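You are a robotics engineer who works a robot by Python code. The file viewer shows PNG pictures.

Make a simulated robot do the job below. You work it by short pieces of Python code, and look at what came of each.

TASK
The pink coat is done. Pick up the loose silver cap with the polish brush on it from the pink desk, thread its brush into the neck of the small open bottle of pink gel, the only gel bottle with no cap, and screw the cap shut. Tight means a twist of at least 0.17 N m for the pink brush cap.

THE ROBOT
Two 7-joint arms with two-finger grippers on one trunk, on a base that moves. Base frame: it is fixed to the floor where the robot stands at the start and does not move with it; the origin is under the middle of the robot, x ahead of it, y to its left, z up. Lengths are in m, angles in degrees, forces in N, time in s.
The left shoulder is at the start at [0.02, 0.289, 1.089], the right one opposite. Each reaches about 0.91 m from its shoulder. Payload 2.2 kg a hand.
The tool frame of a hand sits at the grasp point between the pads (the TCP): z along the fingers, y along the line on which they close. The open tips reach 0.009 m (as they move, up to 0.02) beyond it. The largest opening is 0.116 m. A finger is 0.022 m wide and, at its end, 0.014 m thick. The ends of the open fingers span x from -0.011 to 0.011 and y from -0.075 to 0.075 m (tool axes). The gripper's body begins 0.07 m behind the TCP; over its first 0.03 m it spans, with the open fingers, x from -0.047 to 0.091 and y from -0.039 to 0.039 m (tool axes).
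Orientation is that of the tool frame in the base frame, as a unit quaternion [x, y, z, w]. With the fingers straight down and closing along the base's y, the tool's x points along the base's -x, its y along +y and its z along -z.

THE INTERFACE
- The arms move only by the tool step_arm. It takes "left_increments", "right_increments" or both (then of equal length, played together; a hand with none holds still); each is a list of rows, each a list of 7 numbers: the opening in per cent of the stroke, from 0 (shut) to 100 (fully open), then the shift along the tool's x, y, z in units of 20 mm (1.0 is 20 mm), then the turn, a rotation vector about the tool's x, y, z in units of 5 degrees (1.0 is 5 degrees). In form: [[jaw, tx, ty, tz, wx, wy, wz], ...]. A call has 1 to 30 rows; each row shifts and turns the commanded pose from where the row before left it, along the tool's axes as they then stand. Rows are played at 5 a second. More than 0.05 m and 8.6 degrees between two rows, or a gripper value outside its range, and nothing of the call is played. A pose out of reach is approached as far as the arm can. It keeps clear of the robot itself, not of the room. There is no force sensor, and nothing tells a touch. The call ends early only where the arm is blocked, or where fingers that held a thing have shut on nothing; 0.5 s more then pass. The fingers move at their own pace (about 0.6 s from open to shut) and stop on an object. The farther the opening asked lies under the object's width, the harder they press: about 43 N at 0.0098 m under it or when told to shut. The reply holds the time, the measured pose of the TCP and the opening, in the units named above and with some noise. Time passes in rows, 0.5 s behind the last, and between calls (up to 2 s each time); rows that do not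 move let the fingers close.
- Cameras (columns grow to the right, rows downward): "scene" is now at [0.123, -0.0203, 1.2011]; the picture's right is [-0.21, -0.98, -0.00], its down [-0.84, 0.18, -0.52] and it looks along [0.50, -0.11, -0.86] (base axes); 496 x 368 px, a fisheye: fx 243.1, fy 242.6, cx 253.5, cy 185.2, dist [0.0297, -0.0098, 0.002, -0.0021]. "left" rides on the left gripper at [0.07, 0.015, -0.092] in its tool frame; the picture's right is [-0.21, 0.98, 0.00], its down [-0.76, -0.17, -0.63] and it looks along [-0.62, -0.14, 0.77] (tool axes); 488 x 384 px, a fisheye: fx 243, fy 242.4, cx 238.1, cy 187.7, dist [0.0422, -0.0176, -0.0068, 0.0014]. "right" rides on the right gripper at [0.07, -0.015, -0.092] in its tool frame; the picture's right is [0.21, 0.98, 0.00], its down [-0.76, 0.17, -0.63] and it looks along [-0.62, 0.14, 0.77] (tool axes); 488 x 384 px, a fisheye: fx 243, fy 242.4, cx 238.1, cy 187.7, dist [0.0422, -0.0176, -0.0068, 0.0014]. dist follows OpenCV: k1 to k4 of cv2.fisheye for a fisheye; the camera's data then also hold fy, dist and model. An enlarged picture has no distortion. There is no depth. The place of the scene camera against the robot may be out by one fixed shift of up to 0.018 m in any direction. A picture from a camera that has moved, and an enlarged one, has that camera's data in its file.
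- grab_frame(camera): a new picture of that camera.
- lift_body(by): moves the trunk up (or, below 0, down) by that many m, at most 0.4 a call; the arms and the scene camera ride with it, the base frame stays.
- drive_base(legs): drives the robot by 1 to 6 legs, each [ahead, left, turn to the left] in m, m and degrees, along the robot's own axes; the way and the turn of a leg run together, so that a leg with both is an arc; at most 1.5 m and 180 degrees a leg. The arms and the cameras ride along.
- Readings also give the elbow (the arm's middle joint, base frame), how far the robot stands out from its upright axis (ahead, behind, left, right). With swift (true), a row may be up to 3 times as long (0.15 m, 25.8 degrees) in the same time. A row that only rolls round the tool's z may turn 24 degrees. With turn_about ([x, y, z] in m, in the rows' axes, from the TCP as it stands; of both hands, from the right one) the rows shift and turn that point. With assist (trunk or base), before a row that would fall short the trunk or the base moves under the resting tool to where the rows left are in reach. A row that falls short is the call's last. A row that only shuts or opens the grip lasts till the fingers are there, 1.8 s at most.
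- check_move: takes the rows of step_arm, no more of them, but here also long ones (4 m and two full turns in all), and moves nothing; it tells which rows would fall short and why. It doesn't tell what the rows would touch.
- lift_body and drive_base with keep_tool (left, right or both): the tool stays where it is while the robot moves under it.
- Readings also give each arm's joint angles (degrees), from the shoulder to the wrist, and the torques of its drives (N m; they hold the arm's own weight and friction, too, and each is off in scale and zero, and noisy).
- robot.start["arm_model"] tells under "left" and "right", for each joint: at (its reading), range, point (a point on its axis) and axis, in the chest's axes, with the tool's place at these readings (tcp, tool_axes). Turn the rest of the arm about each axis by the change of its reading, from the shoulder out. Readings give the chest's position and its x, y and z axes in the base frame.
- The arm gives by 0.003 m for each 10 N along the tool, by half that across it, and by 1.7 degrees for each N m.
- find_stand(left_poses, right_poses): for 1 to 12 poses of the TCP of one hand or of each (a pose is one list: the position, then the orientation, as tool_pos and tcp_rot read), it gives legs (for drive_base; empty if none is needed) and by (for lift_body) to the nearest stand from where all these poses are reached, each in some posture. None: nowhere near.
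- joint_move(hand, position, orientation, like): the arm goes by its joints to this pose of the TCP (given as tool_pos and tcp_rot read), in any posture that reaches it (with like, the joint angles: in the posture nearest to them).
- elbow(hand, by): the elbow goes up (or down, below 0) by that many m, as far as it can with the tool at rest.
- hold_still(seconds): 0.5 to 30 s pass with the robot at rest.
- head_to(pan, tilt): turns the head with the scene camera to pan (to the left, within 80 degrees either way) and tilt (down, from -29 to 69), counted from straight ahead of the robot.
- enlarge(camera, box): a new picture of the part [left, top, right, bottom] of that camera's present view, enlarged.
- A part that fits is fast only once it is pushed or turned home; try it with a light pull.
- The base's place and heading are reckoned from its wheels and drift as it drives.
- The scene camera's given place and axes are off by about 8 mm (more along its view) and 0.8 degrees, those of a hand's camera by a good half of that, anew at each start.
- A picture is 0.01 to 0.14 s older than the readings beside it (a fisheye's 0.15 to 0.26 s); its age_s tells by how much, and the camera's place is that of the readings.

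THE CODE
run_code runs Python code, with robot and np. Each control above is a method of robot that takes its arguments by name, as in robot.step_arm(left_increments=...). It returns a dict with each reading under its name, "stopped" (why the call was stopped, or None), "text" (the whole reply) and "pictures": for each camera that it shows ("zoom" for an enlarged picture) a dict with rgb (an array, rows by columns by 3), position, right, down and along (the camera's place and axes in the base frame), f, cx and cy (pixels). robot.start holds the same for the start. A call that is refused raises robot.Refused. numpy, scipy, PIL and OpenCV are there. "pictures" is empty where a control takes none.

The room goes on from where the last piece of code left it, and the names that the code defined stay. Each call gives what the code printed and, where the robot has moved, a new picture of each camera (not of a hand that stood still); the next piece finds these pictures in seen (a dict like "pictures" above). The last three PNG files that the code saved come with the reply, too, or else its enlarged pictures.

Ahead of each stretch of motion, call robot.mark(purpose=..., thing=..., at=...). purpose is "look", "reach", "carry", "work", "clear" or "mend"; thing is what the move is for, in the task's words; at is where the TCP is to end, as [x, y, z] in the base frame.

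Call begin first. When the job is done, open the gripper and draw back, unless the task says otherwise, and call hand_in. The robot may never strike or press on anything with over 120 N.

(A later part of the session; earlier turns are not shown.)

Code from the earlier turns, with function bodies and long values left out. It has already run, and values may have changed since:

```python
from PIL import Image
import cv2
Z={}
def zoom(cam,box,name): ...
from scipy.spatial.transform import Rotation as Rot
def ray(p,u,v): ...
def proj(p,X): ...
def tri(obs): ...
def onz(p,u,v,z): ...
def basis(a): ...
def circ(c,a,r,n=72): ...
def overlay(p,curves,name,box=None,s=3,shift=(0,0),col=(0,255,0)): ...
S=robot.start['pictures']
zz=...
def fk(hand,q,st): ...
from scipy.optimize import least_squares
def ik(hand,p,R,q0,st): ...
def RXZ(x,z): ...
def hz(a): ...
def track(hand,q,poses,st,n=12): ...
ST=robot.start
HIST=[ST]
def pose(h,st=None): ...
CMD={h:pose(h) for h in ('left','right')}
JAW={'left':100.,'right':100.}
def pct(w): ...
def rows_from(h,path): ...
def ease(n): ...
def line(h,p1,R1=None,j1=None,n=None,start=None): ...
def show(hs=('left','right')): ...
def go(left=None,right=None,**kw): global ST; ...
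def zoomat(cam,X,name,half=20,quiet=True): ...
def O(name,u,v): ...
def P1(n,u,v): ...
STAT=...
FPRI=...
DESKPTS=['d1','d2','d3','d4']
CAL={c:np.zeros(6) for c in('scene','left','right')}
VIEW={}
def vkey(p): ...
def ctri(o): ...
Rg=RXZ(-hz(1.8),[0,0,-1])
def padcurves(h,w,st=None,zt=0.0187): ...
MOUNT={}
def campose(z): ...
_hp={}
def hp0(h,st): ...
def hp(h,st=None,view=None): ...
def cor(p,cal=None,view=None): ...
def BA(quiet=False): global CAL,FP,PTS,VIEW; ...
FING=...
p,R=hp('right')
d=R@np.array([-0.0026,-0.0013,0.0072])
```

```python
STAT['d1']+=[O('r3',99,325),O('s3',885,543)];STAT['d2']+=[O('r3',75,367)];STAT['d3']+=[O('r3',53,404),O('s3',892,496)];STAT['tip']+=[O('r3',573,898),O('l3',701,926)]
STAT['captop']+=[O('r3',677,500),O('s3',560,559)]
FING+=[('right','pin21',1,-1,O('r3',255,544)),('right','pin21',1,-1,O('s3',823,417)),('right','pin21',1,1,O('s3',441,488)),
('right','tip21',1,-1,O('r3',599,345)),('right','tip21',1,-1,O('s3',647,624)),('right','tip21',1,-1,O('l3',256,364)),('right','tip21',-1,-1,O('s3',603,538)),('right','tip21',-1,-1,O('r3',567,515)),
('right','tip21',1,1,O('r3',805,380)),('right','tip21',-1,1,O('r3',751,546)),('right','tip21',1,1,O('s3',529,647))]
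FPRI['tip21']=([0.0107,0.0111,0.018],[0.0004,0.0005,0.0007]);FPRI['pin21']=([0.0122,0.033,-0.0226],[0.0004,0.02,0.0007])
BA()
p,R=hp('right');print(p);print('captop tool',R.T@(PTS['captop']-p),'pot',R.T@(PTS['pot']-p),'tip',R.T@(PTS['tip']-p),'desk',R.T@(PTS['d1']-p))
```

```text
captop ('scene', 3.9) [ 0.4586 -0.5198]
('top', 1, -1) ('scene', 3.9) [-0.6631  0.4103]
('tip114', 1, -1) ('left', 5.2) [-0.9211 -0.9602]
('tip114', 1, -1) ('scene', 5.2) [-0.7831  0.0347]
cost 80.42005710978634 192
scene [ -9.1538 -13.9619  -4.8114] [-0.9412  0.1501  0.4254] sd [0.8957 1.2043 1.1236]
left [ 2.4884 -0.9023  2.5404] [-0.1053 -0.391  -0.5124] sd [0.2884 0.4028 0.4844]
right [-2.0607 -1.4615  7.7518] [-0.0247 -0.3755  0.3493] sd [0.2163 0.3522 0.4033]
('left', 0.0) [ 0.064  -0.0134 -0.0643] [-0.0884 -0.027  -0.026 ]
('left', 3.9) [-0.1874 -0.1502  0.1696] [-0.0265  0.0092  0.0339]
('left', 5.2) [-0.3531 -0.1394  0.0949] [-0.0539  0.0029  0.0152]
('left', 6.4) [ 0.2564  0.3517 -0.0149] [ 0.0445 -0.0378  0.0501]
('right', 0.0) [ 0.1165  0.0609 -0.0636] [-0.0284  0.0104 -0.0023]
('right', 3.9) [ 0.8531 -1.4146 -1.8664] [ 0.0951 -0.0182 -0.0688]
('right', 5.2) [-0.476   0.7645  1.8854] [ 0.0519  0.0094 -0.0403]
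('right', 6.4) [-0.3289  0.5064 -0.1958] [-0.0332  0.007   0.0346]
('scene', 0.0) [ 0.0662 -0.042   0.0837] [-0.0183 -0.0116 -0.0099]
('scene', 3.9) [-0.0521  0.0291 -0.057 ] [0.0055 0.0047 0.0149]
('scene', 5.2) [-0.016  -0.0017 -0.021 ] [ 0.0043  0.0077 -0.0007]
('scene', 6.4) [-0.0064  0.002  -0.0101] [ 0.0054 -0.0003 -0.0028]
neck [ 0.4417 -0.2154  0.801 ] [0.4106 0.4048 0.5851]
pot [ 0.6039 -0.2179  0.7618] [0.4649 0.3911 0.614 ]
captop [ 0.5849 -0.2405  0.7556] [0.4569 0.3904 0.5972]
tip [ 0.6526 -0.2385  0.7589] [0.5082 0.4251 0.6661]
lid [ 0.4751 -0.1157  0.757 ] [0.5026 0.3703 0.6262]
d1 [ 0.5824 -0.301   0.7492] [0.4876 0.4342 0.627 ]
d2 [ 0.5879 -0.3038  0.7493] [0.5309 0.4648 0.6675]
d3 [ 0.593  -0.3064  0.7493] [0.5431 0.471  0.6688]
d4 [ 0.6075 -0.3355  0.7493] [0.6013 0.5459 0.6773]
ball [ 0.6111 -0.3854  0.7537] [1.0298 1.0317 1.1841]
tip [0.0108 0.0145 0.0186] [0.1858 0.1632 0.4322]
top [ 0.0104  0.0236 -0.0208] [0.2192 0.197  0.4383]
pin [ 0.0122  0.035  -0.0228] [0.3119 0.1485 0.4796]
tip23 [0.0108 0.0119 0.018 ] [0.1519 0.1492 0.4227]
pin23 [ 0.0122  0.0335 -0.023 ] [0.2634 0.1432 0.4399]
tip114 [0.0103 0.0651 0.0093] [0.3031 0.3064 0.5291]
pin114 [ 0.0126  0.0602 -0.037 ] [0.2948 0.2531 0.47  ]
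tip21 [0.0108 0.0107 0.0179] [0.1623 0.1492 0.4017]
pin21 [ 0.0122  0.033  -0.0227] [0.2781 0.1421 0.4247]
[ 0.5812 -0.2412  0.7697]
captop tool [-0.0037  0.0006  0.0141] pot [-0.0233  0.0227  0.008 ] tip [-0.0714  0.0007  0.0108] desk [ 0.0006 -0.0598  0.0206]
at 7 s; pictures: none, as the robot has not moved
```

```python
p0=CMD['right'][0]+np.array([-0.0004,0.0004,0.0012])
r=go(right=[(p0,Rg,JAW['right']),(p0,Rg,pct(0.0075))])
zoomat('scene',[0.583,-0.232,0.765],'s4',half=20);
zoomat('right',[0.588,-0.255,0.76],'r4',half=90);
```

```text
t 7.5 stopped None chest [0.0046, -0.0012, 1.0877]
right [ 0.5815 -0.2414  0.7693] err mm [ 0.644  -1.9484 -0.7119] deg [ 0.1146  0.0018 -0.1958] w 0.0063 
  q [118.1, -10.1, -4.8, 82.0, 15.1, -36.9, -7.1] 
  tau [24.85, 1.59, -0.74, -5.13, 0.0, 0.07, -0.04]
at 8 s; pictures: scene, right, s4.png, r4.png
```

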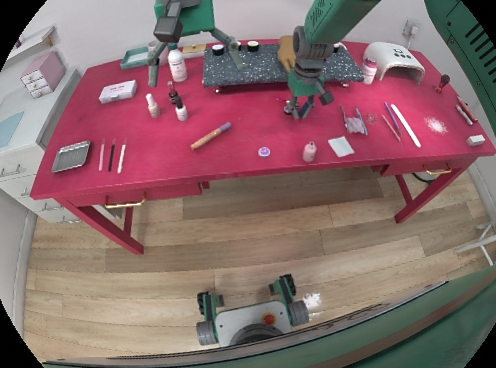

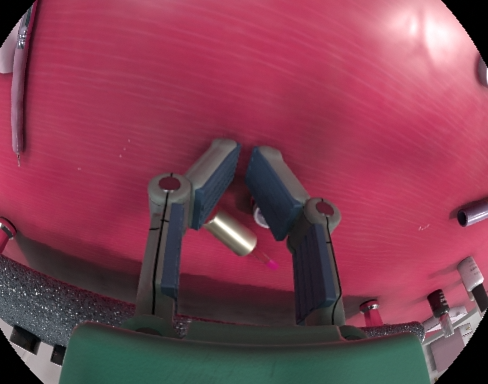

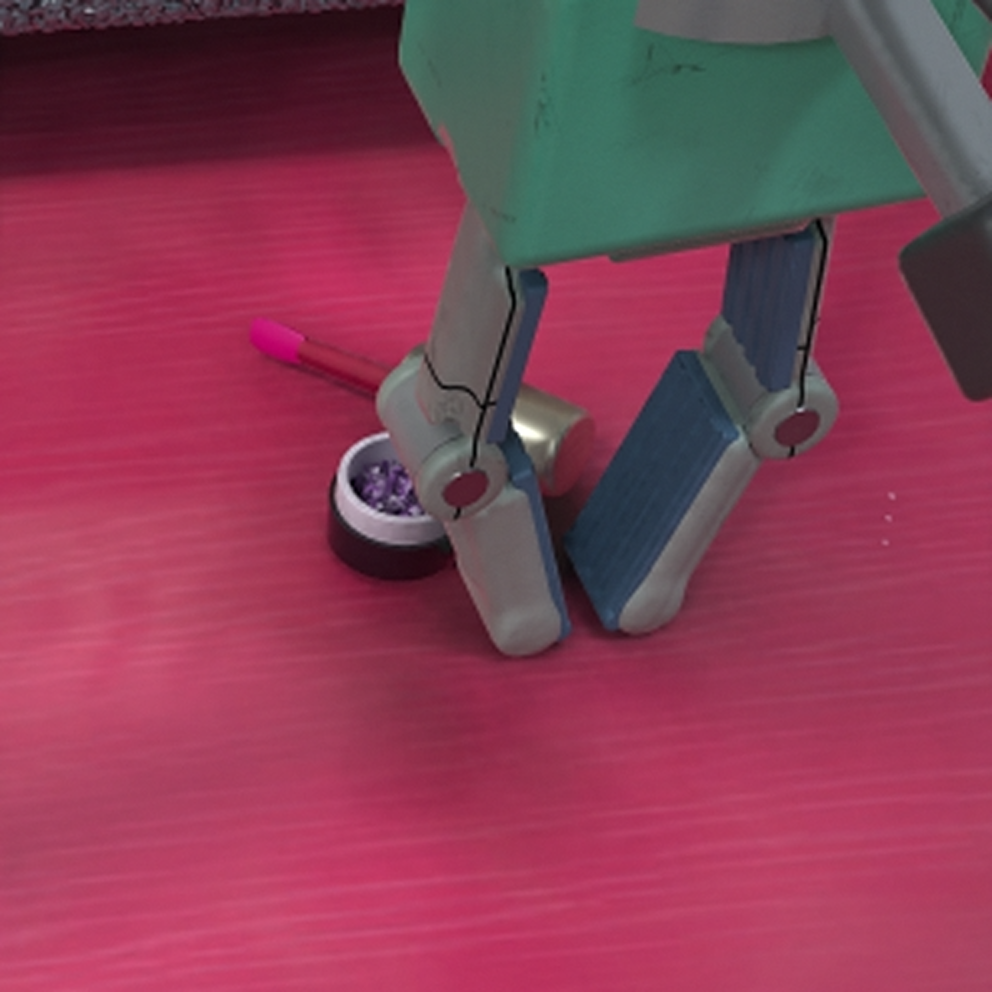

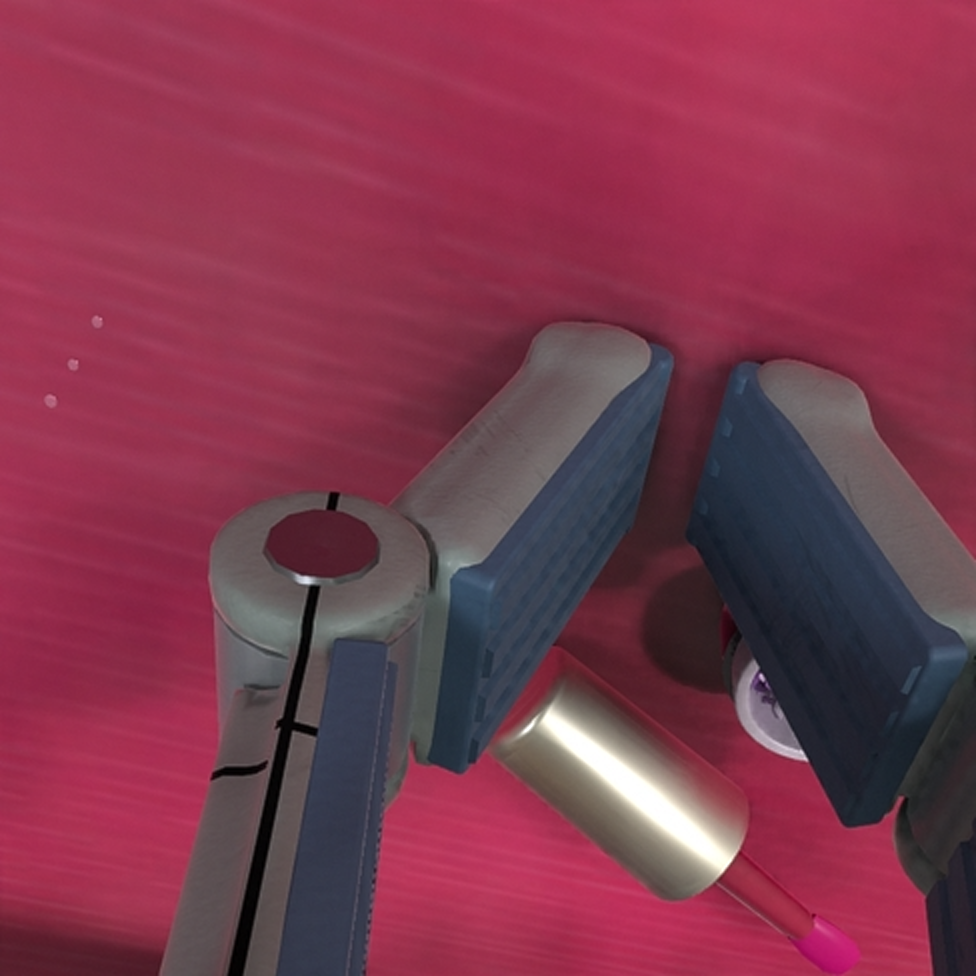

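```python
zoomat('scene',[0.625,-0.232,0.76],'s5',half=20);
zoomat('left',[0.625,-0.225,0.76],'l5',half=20);
zoomat('right',[0.625,-0.232,0.76],'r5',half=50);
for n in('s5','l5','r5'): print(Z[n]['position'])
```

```text
[ 0.1245 -0.0189  1.201 ]
[0.4041 0.0179 1.097 ]
[ 0.5126 -0.2582  0.8611]
at 8 s; pictures: s5.png, l5.png, r5.png
```

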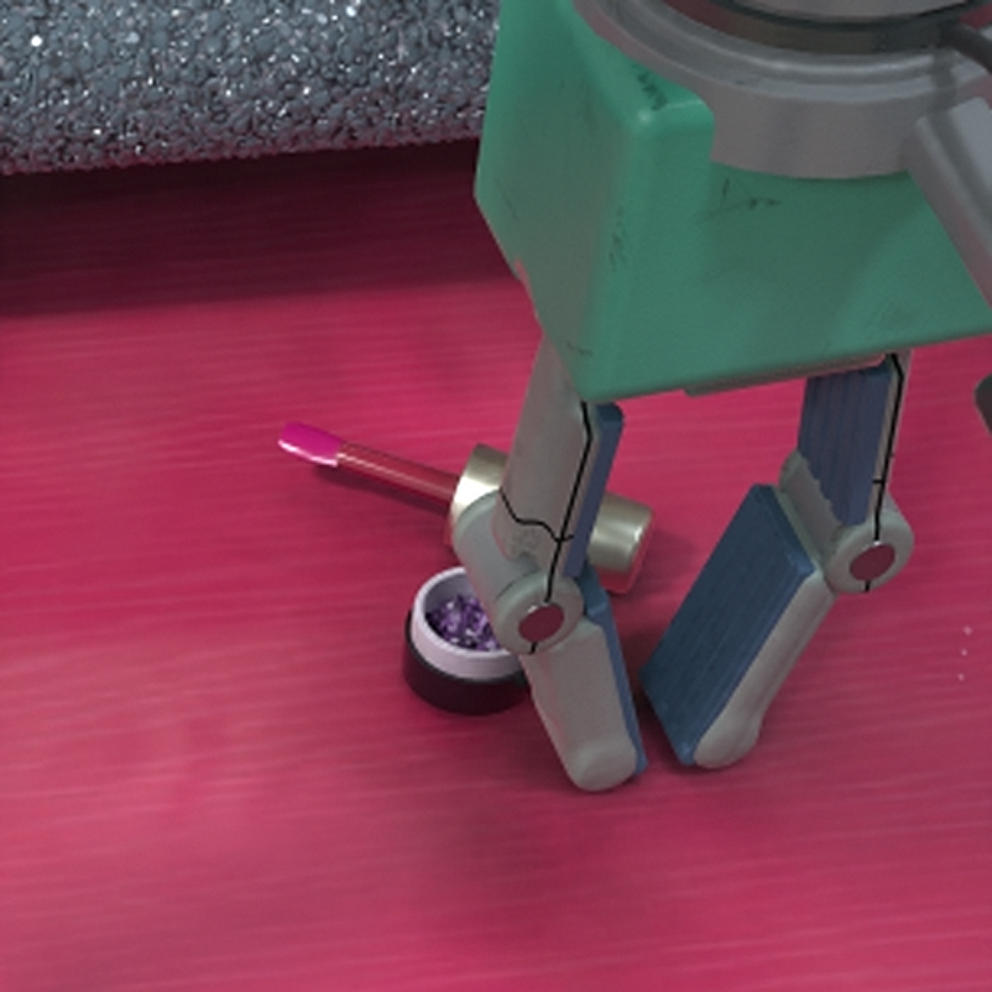

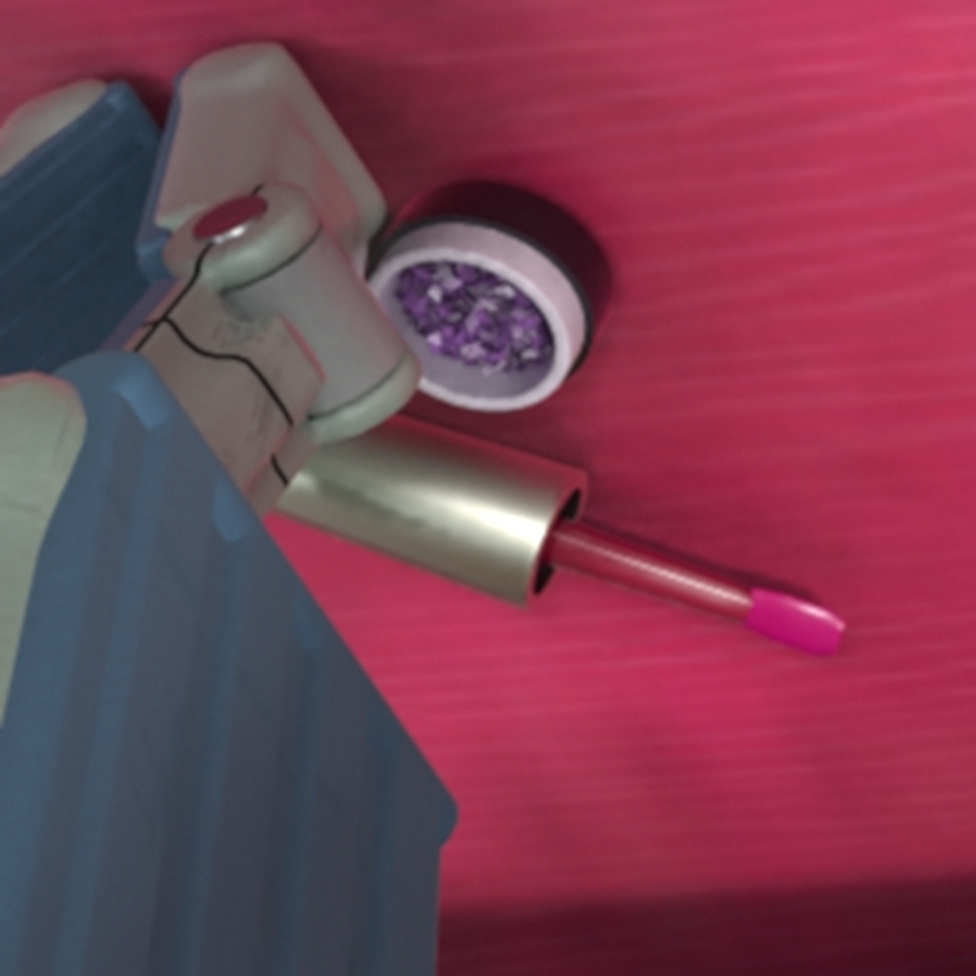

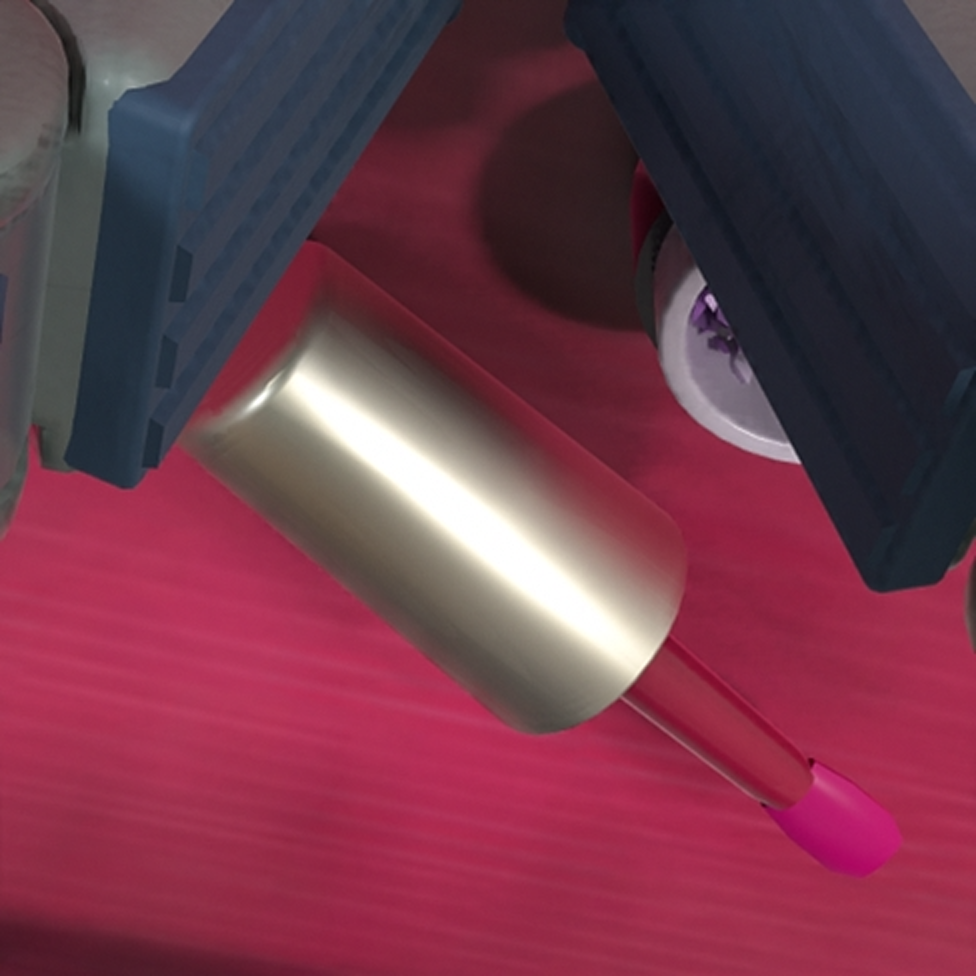

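```python
STAT['d1']+=[O('r4',97,321),O('s4',885,542)];STAT['d2']+=[O('r4',73,364)];STAT['d3']+=[O('r4',50,401),O('s4',892,495)]
STAT['pot']+=[O('l5',476,329)]
FING+=[('right','pin6',1,-1,O('r4',321,543)),('right','pin6',1,-1,O('s4',797,429)),('right','pin6',1,1,O('s4',466,487))]
FPRI['pin6']=([0.0122,0.028,-0.0226],[0.0004,0.02,0.0007])
BA(True);print(hp('right')[0],FP['pin6'])
print('tip',ctri([O('s5',282,436),O('l5',841,637),O('r5',887,862)]))
print('tip4',ctri([O('s4',252,329),O('r4',851,961)]))
print('ferrule',ctri([O('s5',340,453),O('l5',750,607),O('r5',792,787)]))
zoomat('scene',[0.625,-0.232,0.76],'s5b',half=20);
zoomat('left',[0.625,-0.225,0.76],'l5b',half=20);
zoomat('right',[0.625,-0.232,0.76],'r5b',half=50);
```

```text
captop ('scene', 3.9) [ 0.4612 -0.5226]
('top', 1, -1) ('scene', 3.9) [-0.6611  0.4182]
('tip114', 1, -1) ('left', 5.2) [-0.9059 -0.9844]
('tip114', 1, -1) ('scene', 5.2) [-0.8059  0.0625]
cost 83.40513741615801 210
scene [ -9.2759 -13.9846  -4.9009] [-0.9436  0.1719  0.4013] sd [0.8741 1.1682 1.0875]
left [ 2.5651 -0.8461  2.5156] [-0.1134 -0.4241 -0.5275] sd [0.2759 0.381  0.4582]
right [-2.0186 -1.3913  7.7225] [-0.0216 -0.3937  0.3337] sd [0.2071 0.326  0.3734]
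[ 0.5818 -0.2415  0.7688] [ 0.0124  0.0286 -0.0223]
tip (array([ 0.6559, -0.197 ,  0.7614]), [0.6, 0.2, 0.5])
tip4 (array([ 0.6441, -0.2017,  0.7663]), [2.2, 2.2])
ferrule (array([ 0.6499, -0.2063,  0.7605]), [0.5, 0.3, 0.3])
at 8 s; pictures: s5b.png, l5b.png, r5b.png
```

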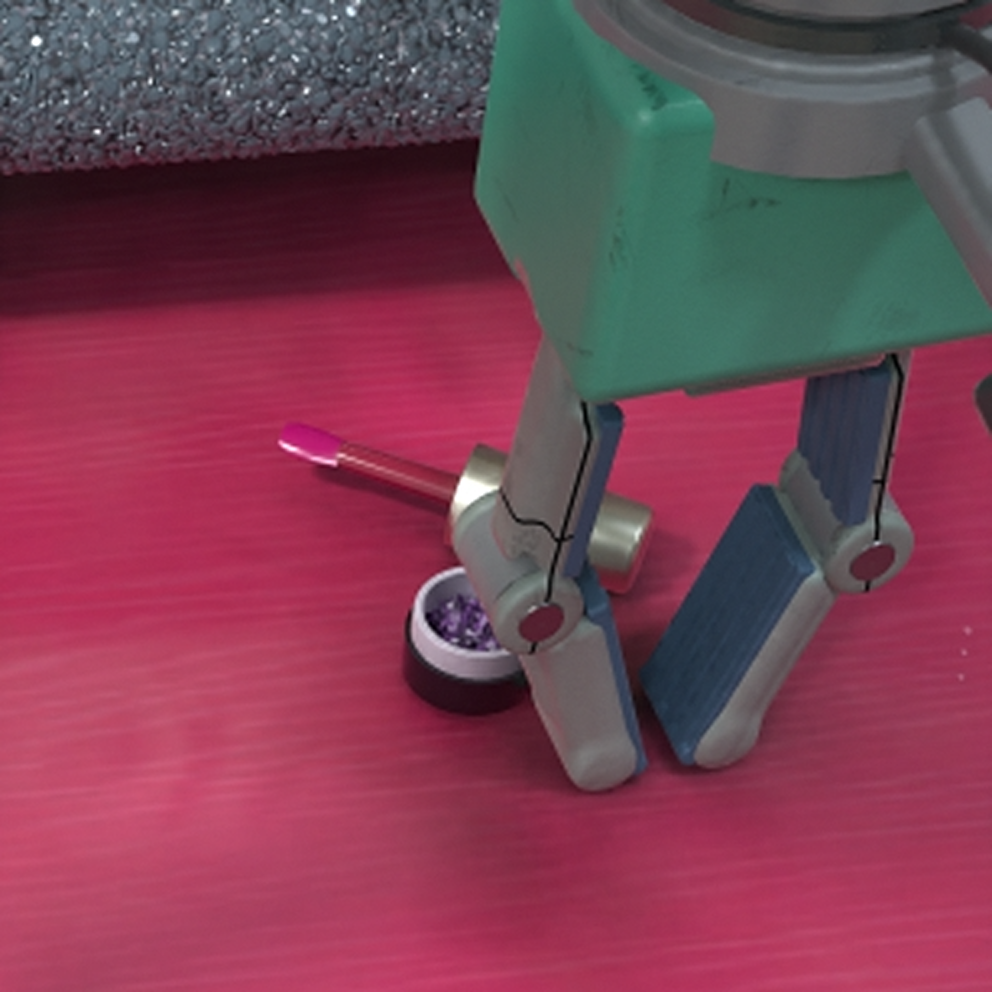

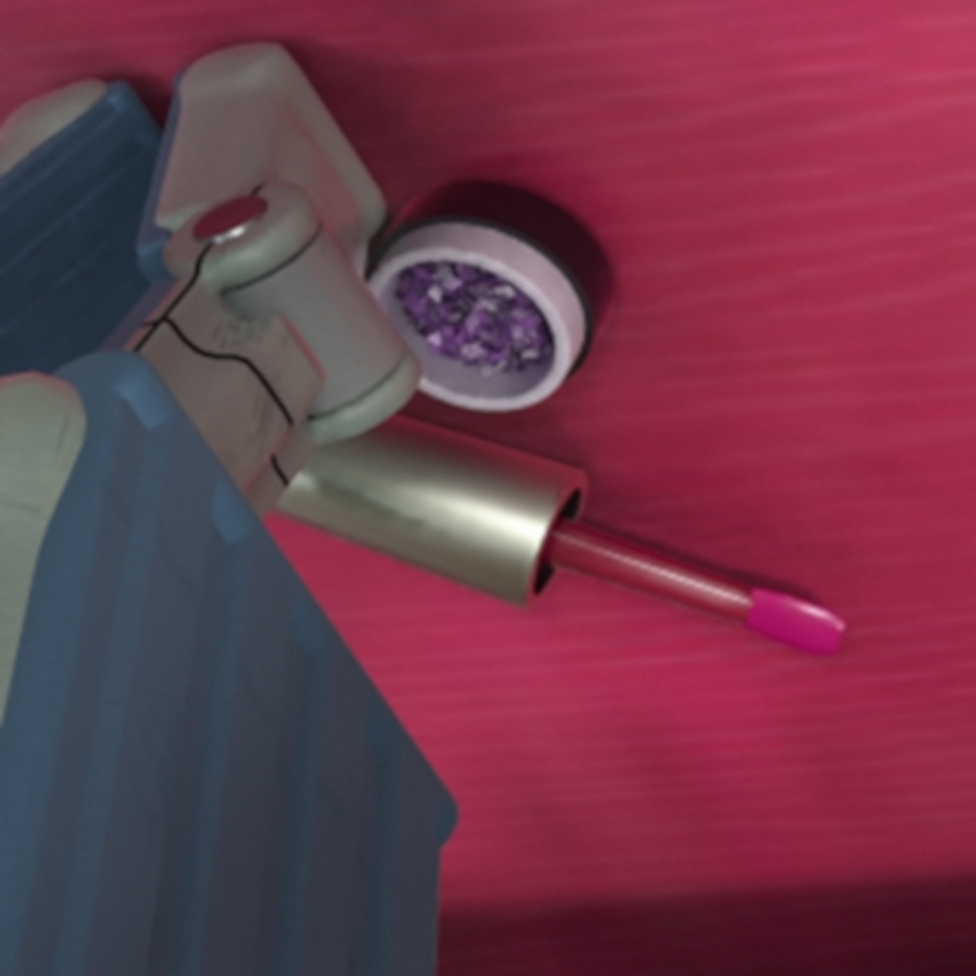

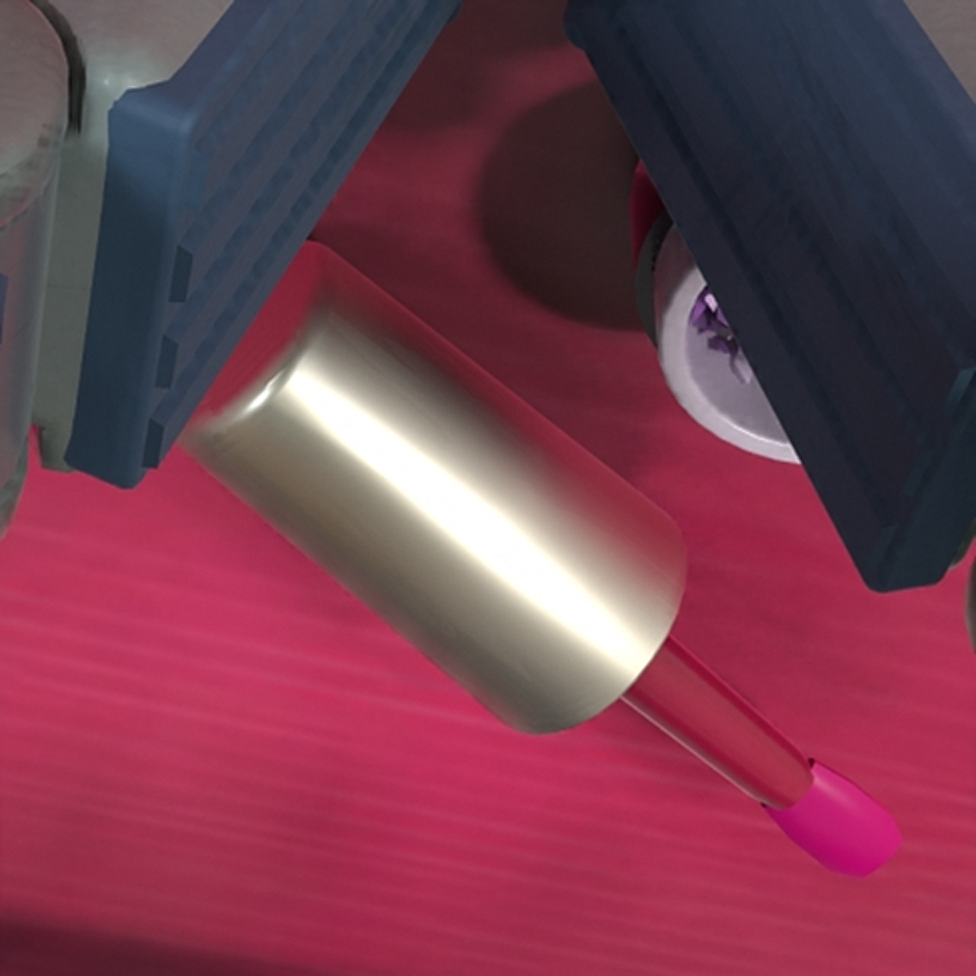

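```python
def capcurves(top,ax): return [circ(top+ax*0.0008,ax,0.0076),circ(top+ax*0.0338,ax,0.009),np.array([top,top+ax*0.068])]
def capsil(q,top,ax):
    pts=proj(q,np.vstack(capcurves(top,ax)[:2]));return cv2.convexHull(pts.astype(np.float32))
def fitcap(top0,ax0,tips,sil,tops=(),fer=()):
    u,v,a=basis(ax0)
    def un(x):
        ax=a+u*x[3]+v*x[4];return top0+x[:3],ax/np.linalg.norm(ax)
    C={}
    def cq(o):
        if id(o[0]) not in C: C[id(o[0])]=cor(o[0])
        return C[id(o[0])]
    def f(x):
        t,ax=un(x);r=[]
        for L,obs in((0.068,tips),(0,tops),(0.0573,fer)):
            for o in obs:
                q=cq(o);X=t+ax*L;r.extend((proj(q,X)-o[1:])/q['f']*((X-q['position'])@q['along'])*1000)
        for o in sil:
            q=cq(o);r.append(cv2.pointPolygonTest(capsil(q,t,ax),(float(o[1]),float(o[2])),True)/q['f']*((t-q['position'])@q['along'])*1000)
        return np.array(r)
    def jac(x):
        h=np.array([1e-4]*3+[2e-3]*2);return np.array([(f(x+np.eye(5)[i]*h[i])-f(x-np.eye(5)[i]*h[i]))/2/h[i] for i in range(5)]).T
    s=least_squares(f,np.zeros(5),jac=jac,x_scale=[.001]*3+[.02]*2);print('res mm',np.round(s.fun,2));return un(s.x)
a0=hz(55)+[0,0,0.045]
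top,ax=fitcap(np.array([0.6559,-0.197,0.7595])-a0*0.068,a0,[O('s5',281,435),O('l5',842,638),O('r5',888,863)],
 [O('r5',370,283),O('r5',630,487),O('r5',220,482),O('r5',480,698),O('r5',625,693),O('r5',670,635),O('l5',430,423),O('l5',560,462),O('l5',310,527),O('l5',500,597),O('s5',625,497),O('s5',490,447),O('s5',654,530),O('s5',620,593)])
pot=PTS['pot'];yaw=np.degrees(np.arctan2(ax[1],ax[0]))
print(top,ax,yaw,'pot along/left',(pot-top)@hz(yaw),(pot-top)@hz(yaw+90))
c=capcurves(top,ax)+[circ(pot,zz,0.0115)]
overlay(cor(Z['r5']),c,'o1',s=2);overlay(cor(Z['s5']),c,'o2',s=2);overlay(cor(Z['l5']),c,'o3',s=2);
```

```text
res mm [ 0.55 -0.37 -0.1  -0.1   0.13 -0.52  0.04  0.33  0.12  0.17  0.01 -0.07  0.22  0.13 -0.38  0.07  0.2   0.44 -0.8  -0.08]
[ 0.6175 -0.2531  0.7563] [0.5625 0.8232 0.0769] 55.65184732950081 pot along/left 0.021391873040290877 0.03108605353986377
at 8 s; pictures: o1.png, o2.png, o3.png
```

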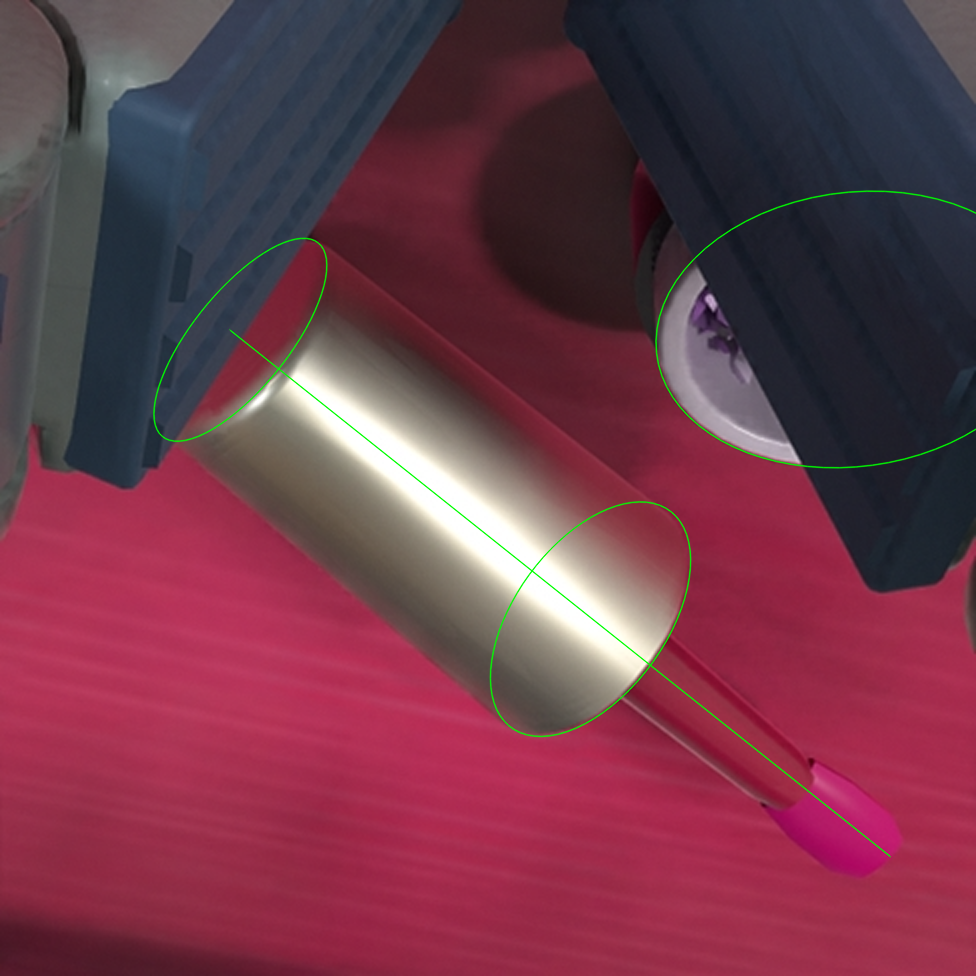

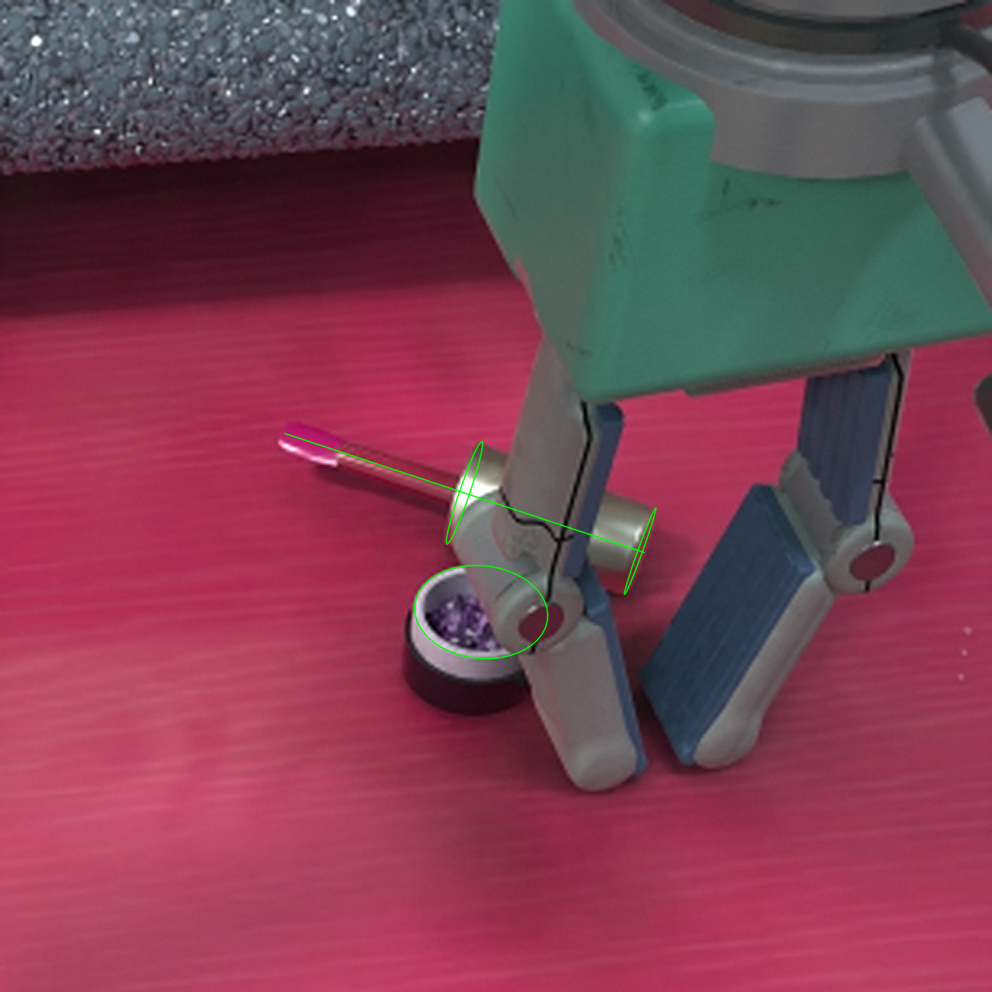

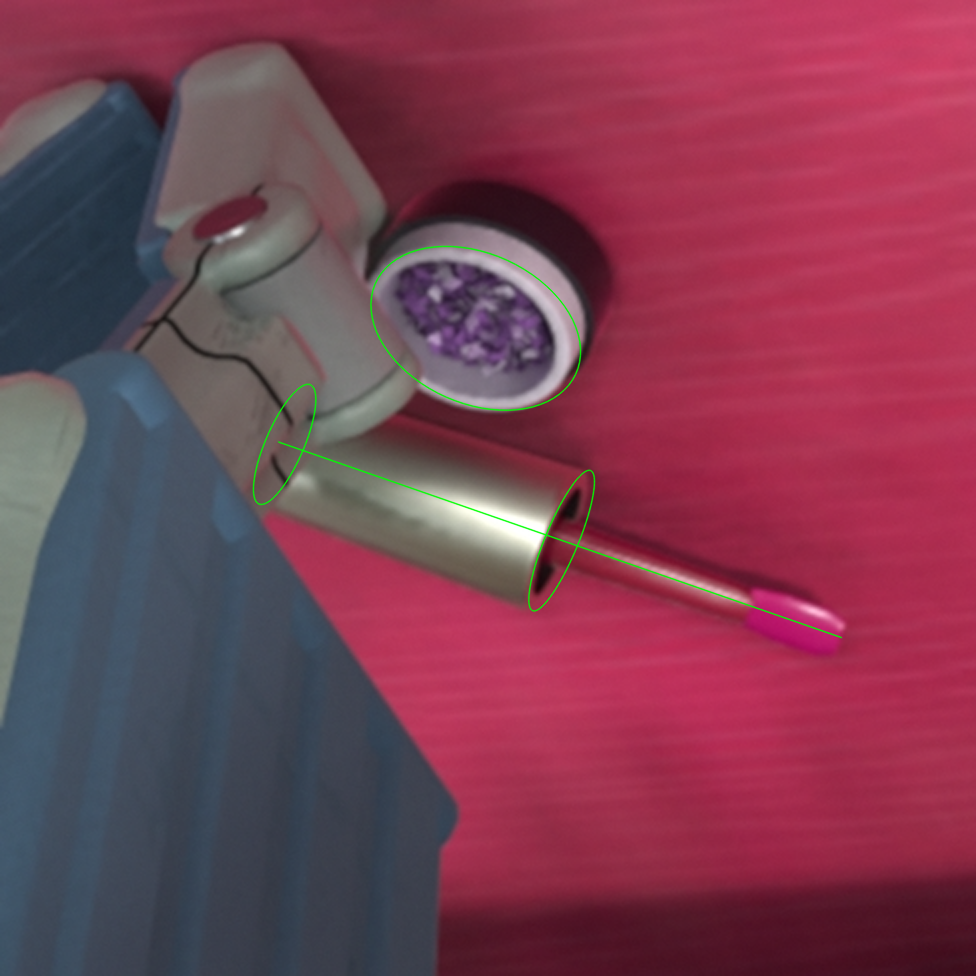

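```python
zoomat('right',[0.69,-0.27,0.81],'r5c',half=90);
Image.fromarray(cv2.resize(Z['z1']['rgb'][0:110,100:320],None,fx=4,fy=4,interpolation=cv2.INTER_CUBIC)).save('o1.png')
Image.fromarray(cv2.resize(S['right']['rgb'][245:325,225:325],None,fx=9,fy=9,interpolation=cv2.INTER_CUBIC)).save('o2.png')
```

```text
at 8 s; pictures: r5c.png, o1.png, o2.png
```

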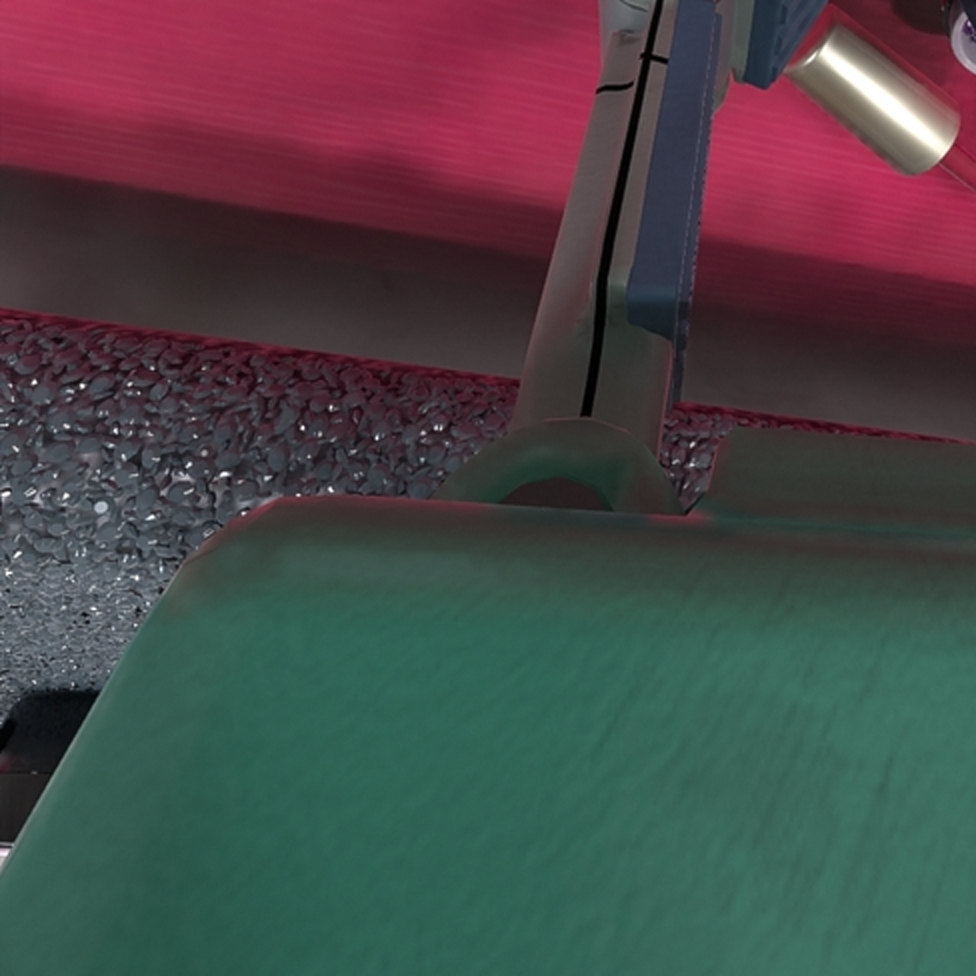

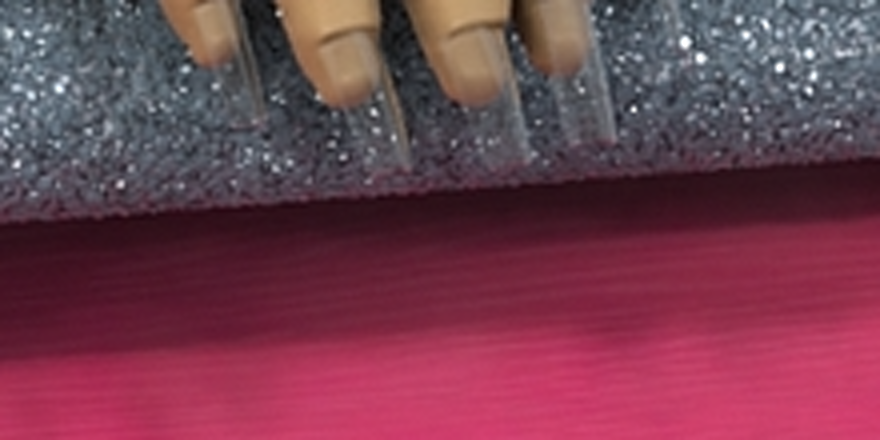

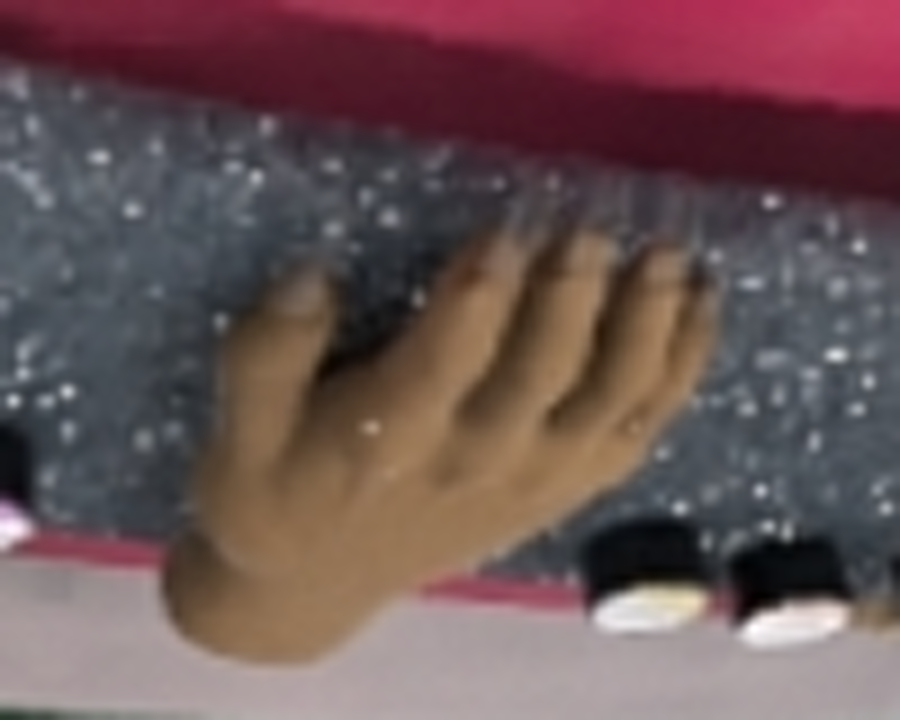

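```python
for k in S: S[k]['cam']=k;S[k]['st']=robot.start
def z1(u,v): return (Z['z1'],100+u/4,v/4)
print('nail',ctri([z1(385,172),O('r1b',320,873)]))
print('nail2',ctri([z1(590,145),O('r1b',62,845)]))
print('finger',ctri([z1(345,85),(S['right'],225+660/9,245+262/9)]))
print('finger2',ctri([z1(472,85),(S['right'],225+585/9,245+250/9)]))
for z in (0.78,0.79,0.80): print(z,onz(cor(Z['z1']),100+440/4,193/4,z),onz(cor(Z['r5c']),250,188,z))
for yawc in (55,):
    track('right',np.array(ST['right_joint angles']),[([0.625,-0.245,0.77],RXZ(-hz(yawc),[0,0,-1])),([0.58,-0.245,0.88],RXZ(-hz(yawc),[0,0,-1])),([0.44,-0.23,0.89],RXZ([0,0,1],hz(90)))],ST)
```

```text
nail (array([ 0.6276, -0.25  ,  0.8391]), [0.6, 0.6])
nail2 (array([ 0.6251, -0.2852,  0.8402]), [0.7, 0.7])
finger (array([ 0.6486, -0.2492,  0.8423]), [1.5, 1.5])
finger2 (array([ 0.6427, -0.2694,  0.8436]), [2.0, 2.0])
0.78 [ 0.6963 -0.295   0.78  ] [ 0.714  -0.3021  0.78  ]
0.79 [ 0.6833 -0.2885  0.79  ] [ 0.6874 -0.2964  0.79  ]
0.8 [ 0.6703 -0.282   0.8   ] [ 0.6607 -0.2906  0.8   ]
   [112.  -2.   4.  68.  -4. -44. -49.] 0.0 turn 53 elbow [ 0.3698 -0.271   1.197 ]
   [130.  -2.   5.  85.  -3. -46. -48.] 0.0 turn 0 elbow [ 0.3192 -0.2738  1.2999]
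   [117.  29.   1. 102.  62. -83.  16.] 0.0 turn 155 elbow [ 0.3208 -0.4616  1.2048]
at 8 s; pictures: none, as the robot has not moved
```

```python
print('little',ctri([z1(243,128),O('r1b',420,928)]))
print('middle',ctri([z1(500,167),O('r1b',62,845)]))
Sr=HIST[1]['pictures'].get('right')
print(HIST[1]['pictures'].keys())
zoomat('left',[0.66,-0.25,0.84],'l5c',half=50);
zoomat('scene',[0.66,-0.25,0.86],'s5c',half=40);
a=S['scene']['rgb'][15:95,255:335];b=robot.grab_frame(camera='scene')['pictures']['scene']['rgb'][15:95,255:335]
c=S['left']['rgb'][210:300,90:180];d=robot.grab_frame(camera='left')['pictures']['left']['rgb'][210:300,90:180]
f=lambda x:cv2.resize(np.ascontiguousarray(x),(500,500),interpolation=cv2.INTER_CUBIC)
Image.fromarray(np.vstack([np.hstack([f(a),f(b)]),np.hstack([f(c),f(d)])])).save('o1.png')
```

```text
little (array([ 0.6469, -0.2317,  0.8373]), [0.8, 0.8])
middle (array([ 0.6472, -0.2864,  0.8259]), [7.4, 7.4])
dict_keys([])
at 8 s; pictures: l5c.png, s5c.png, o1.png
```

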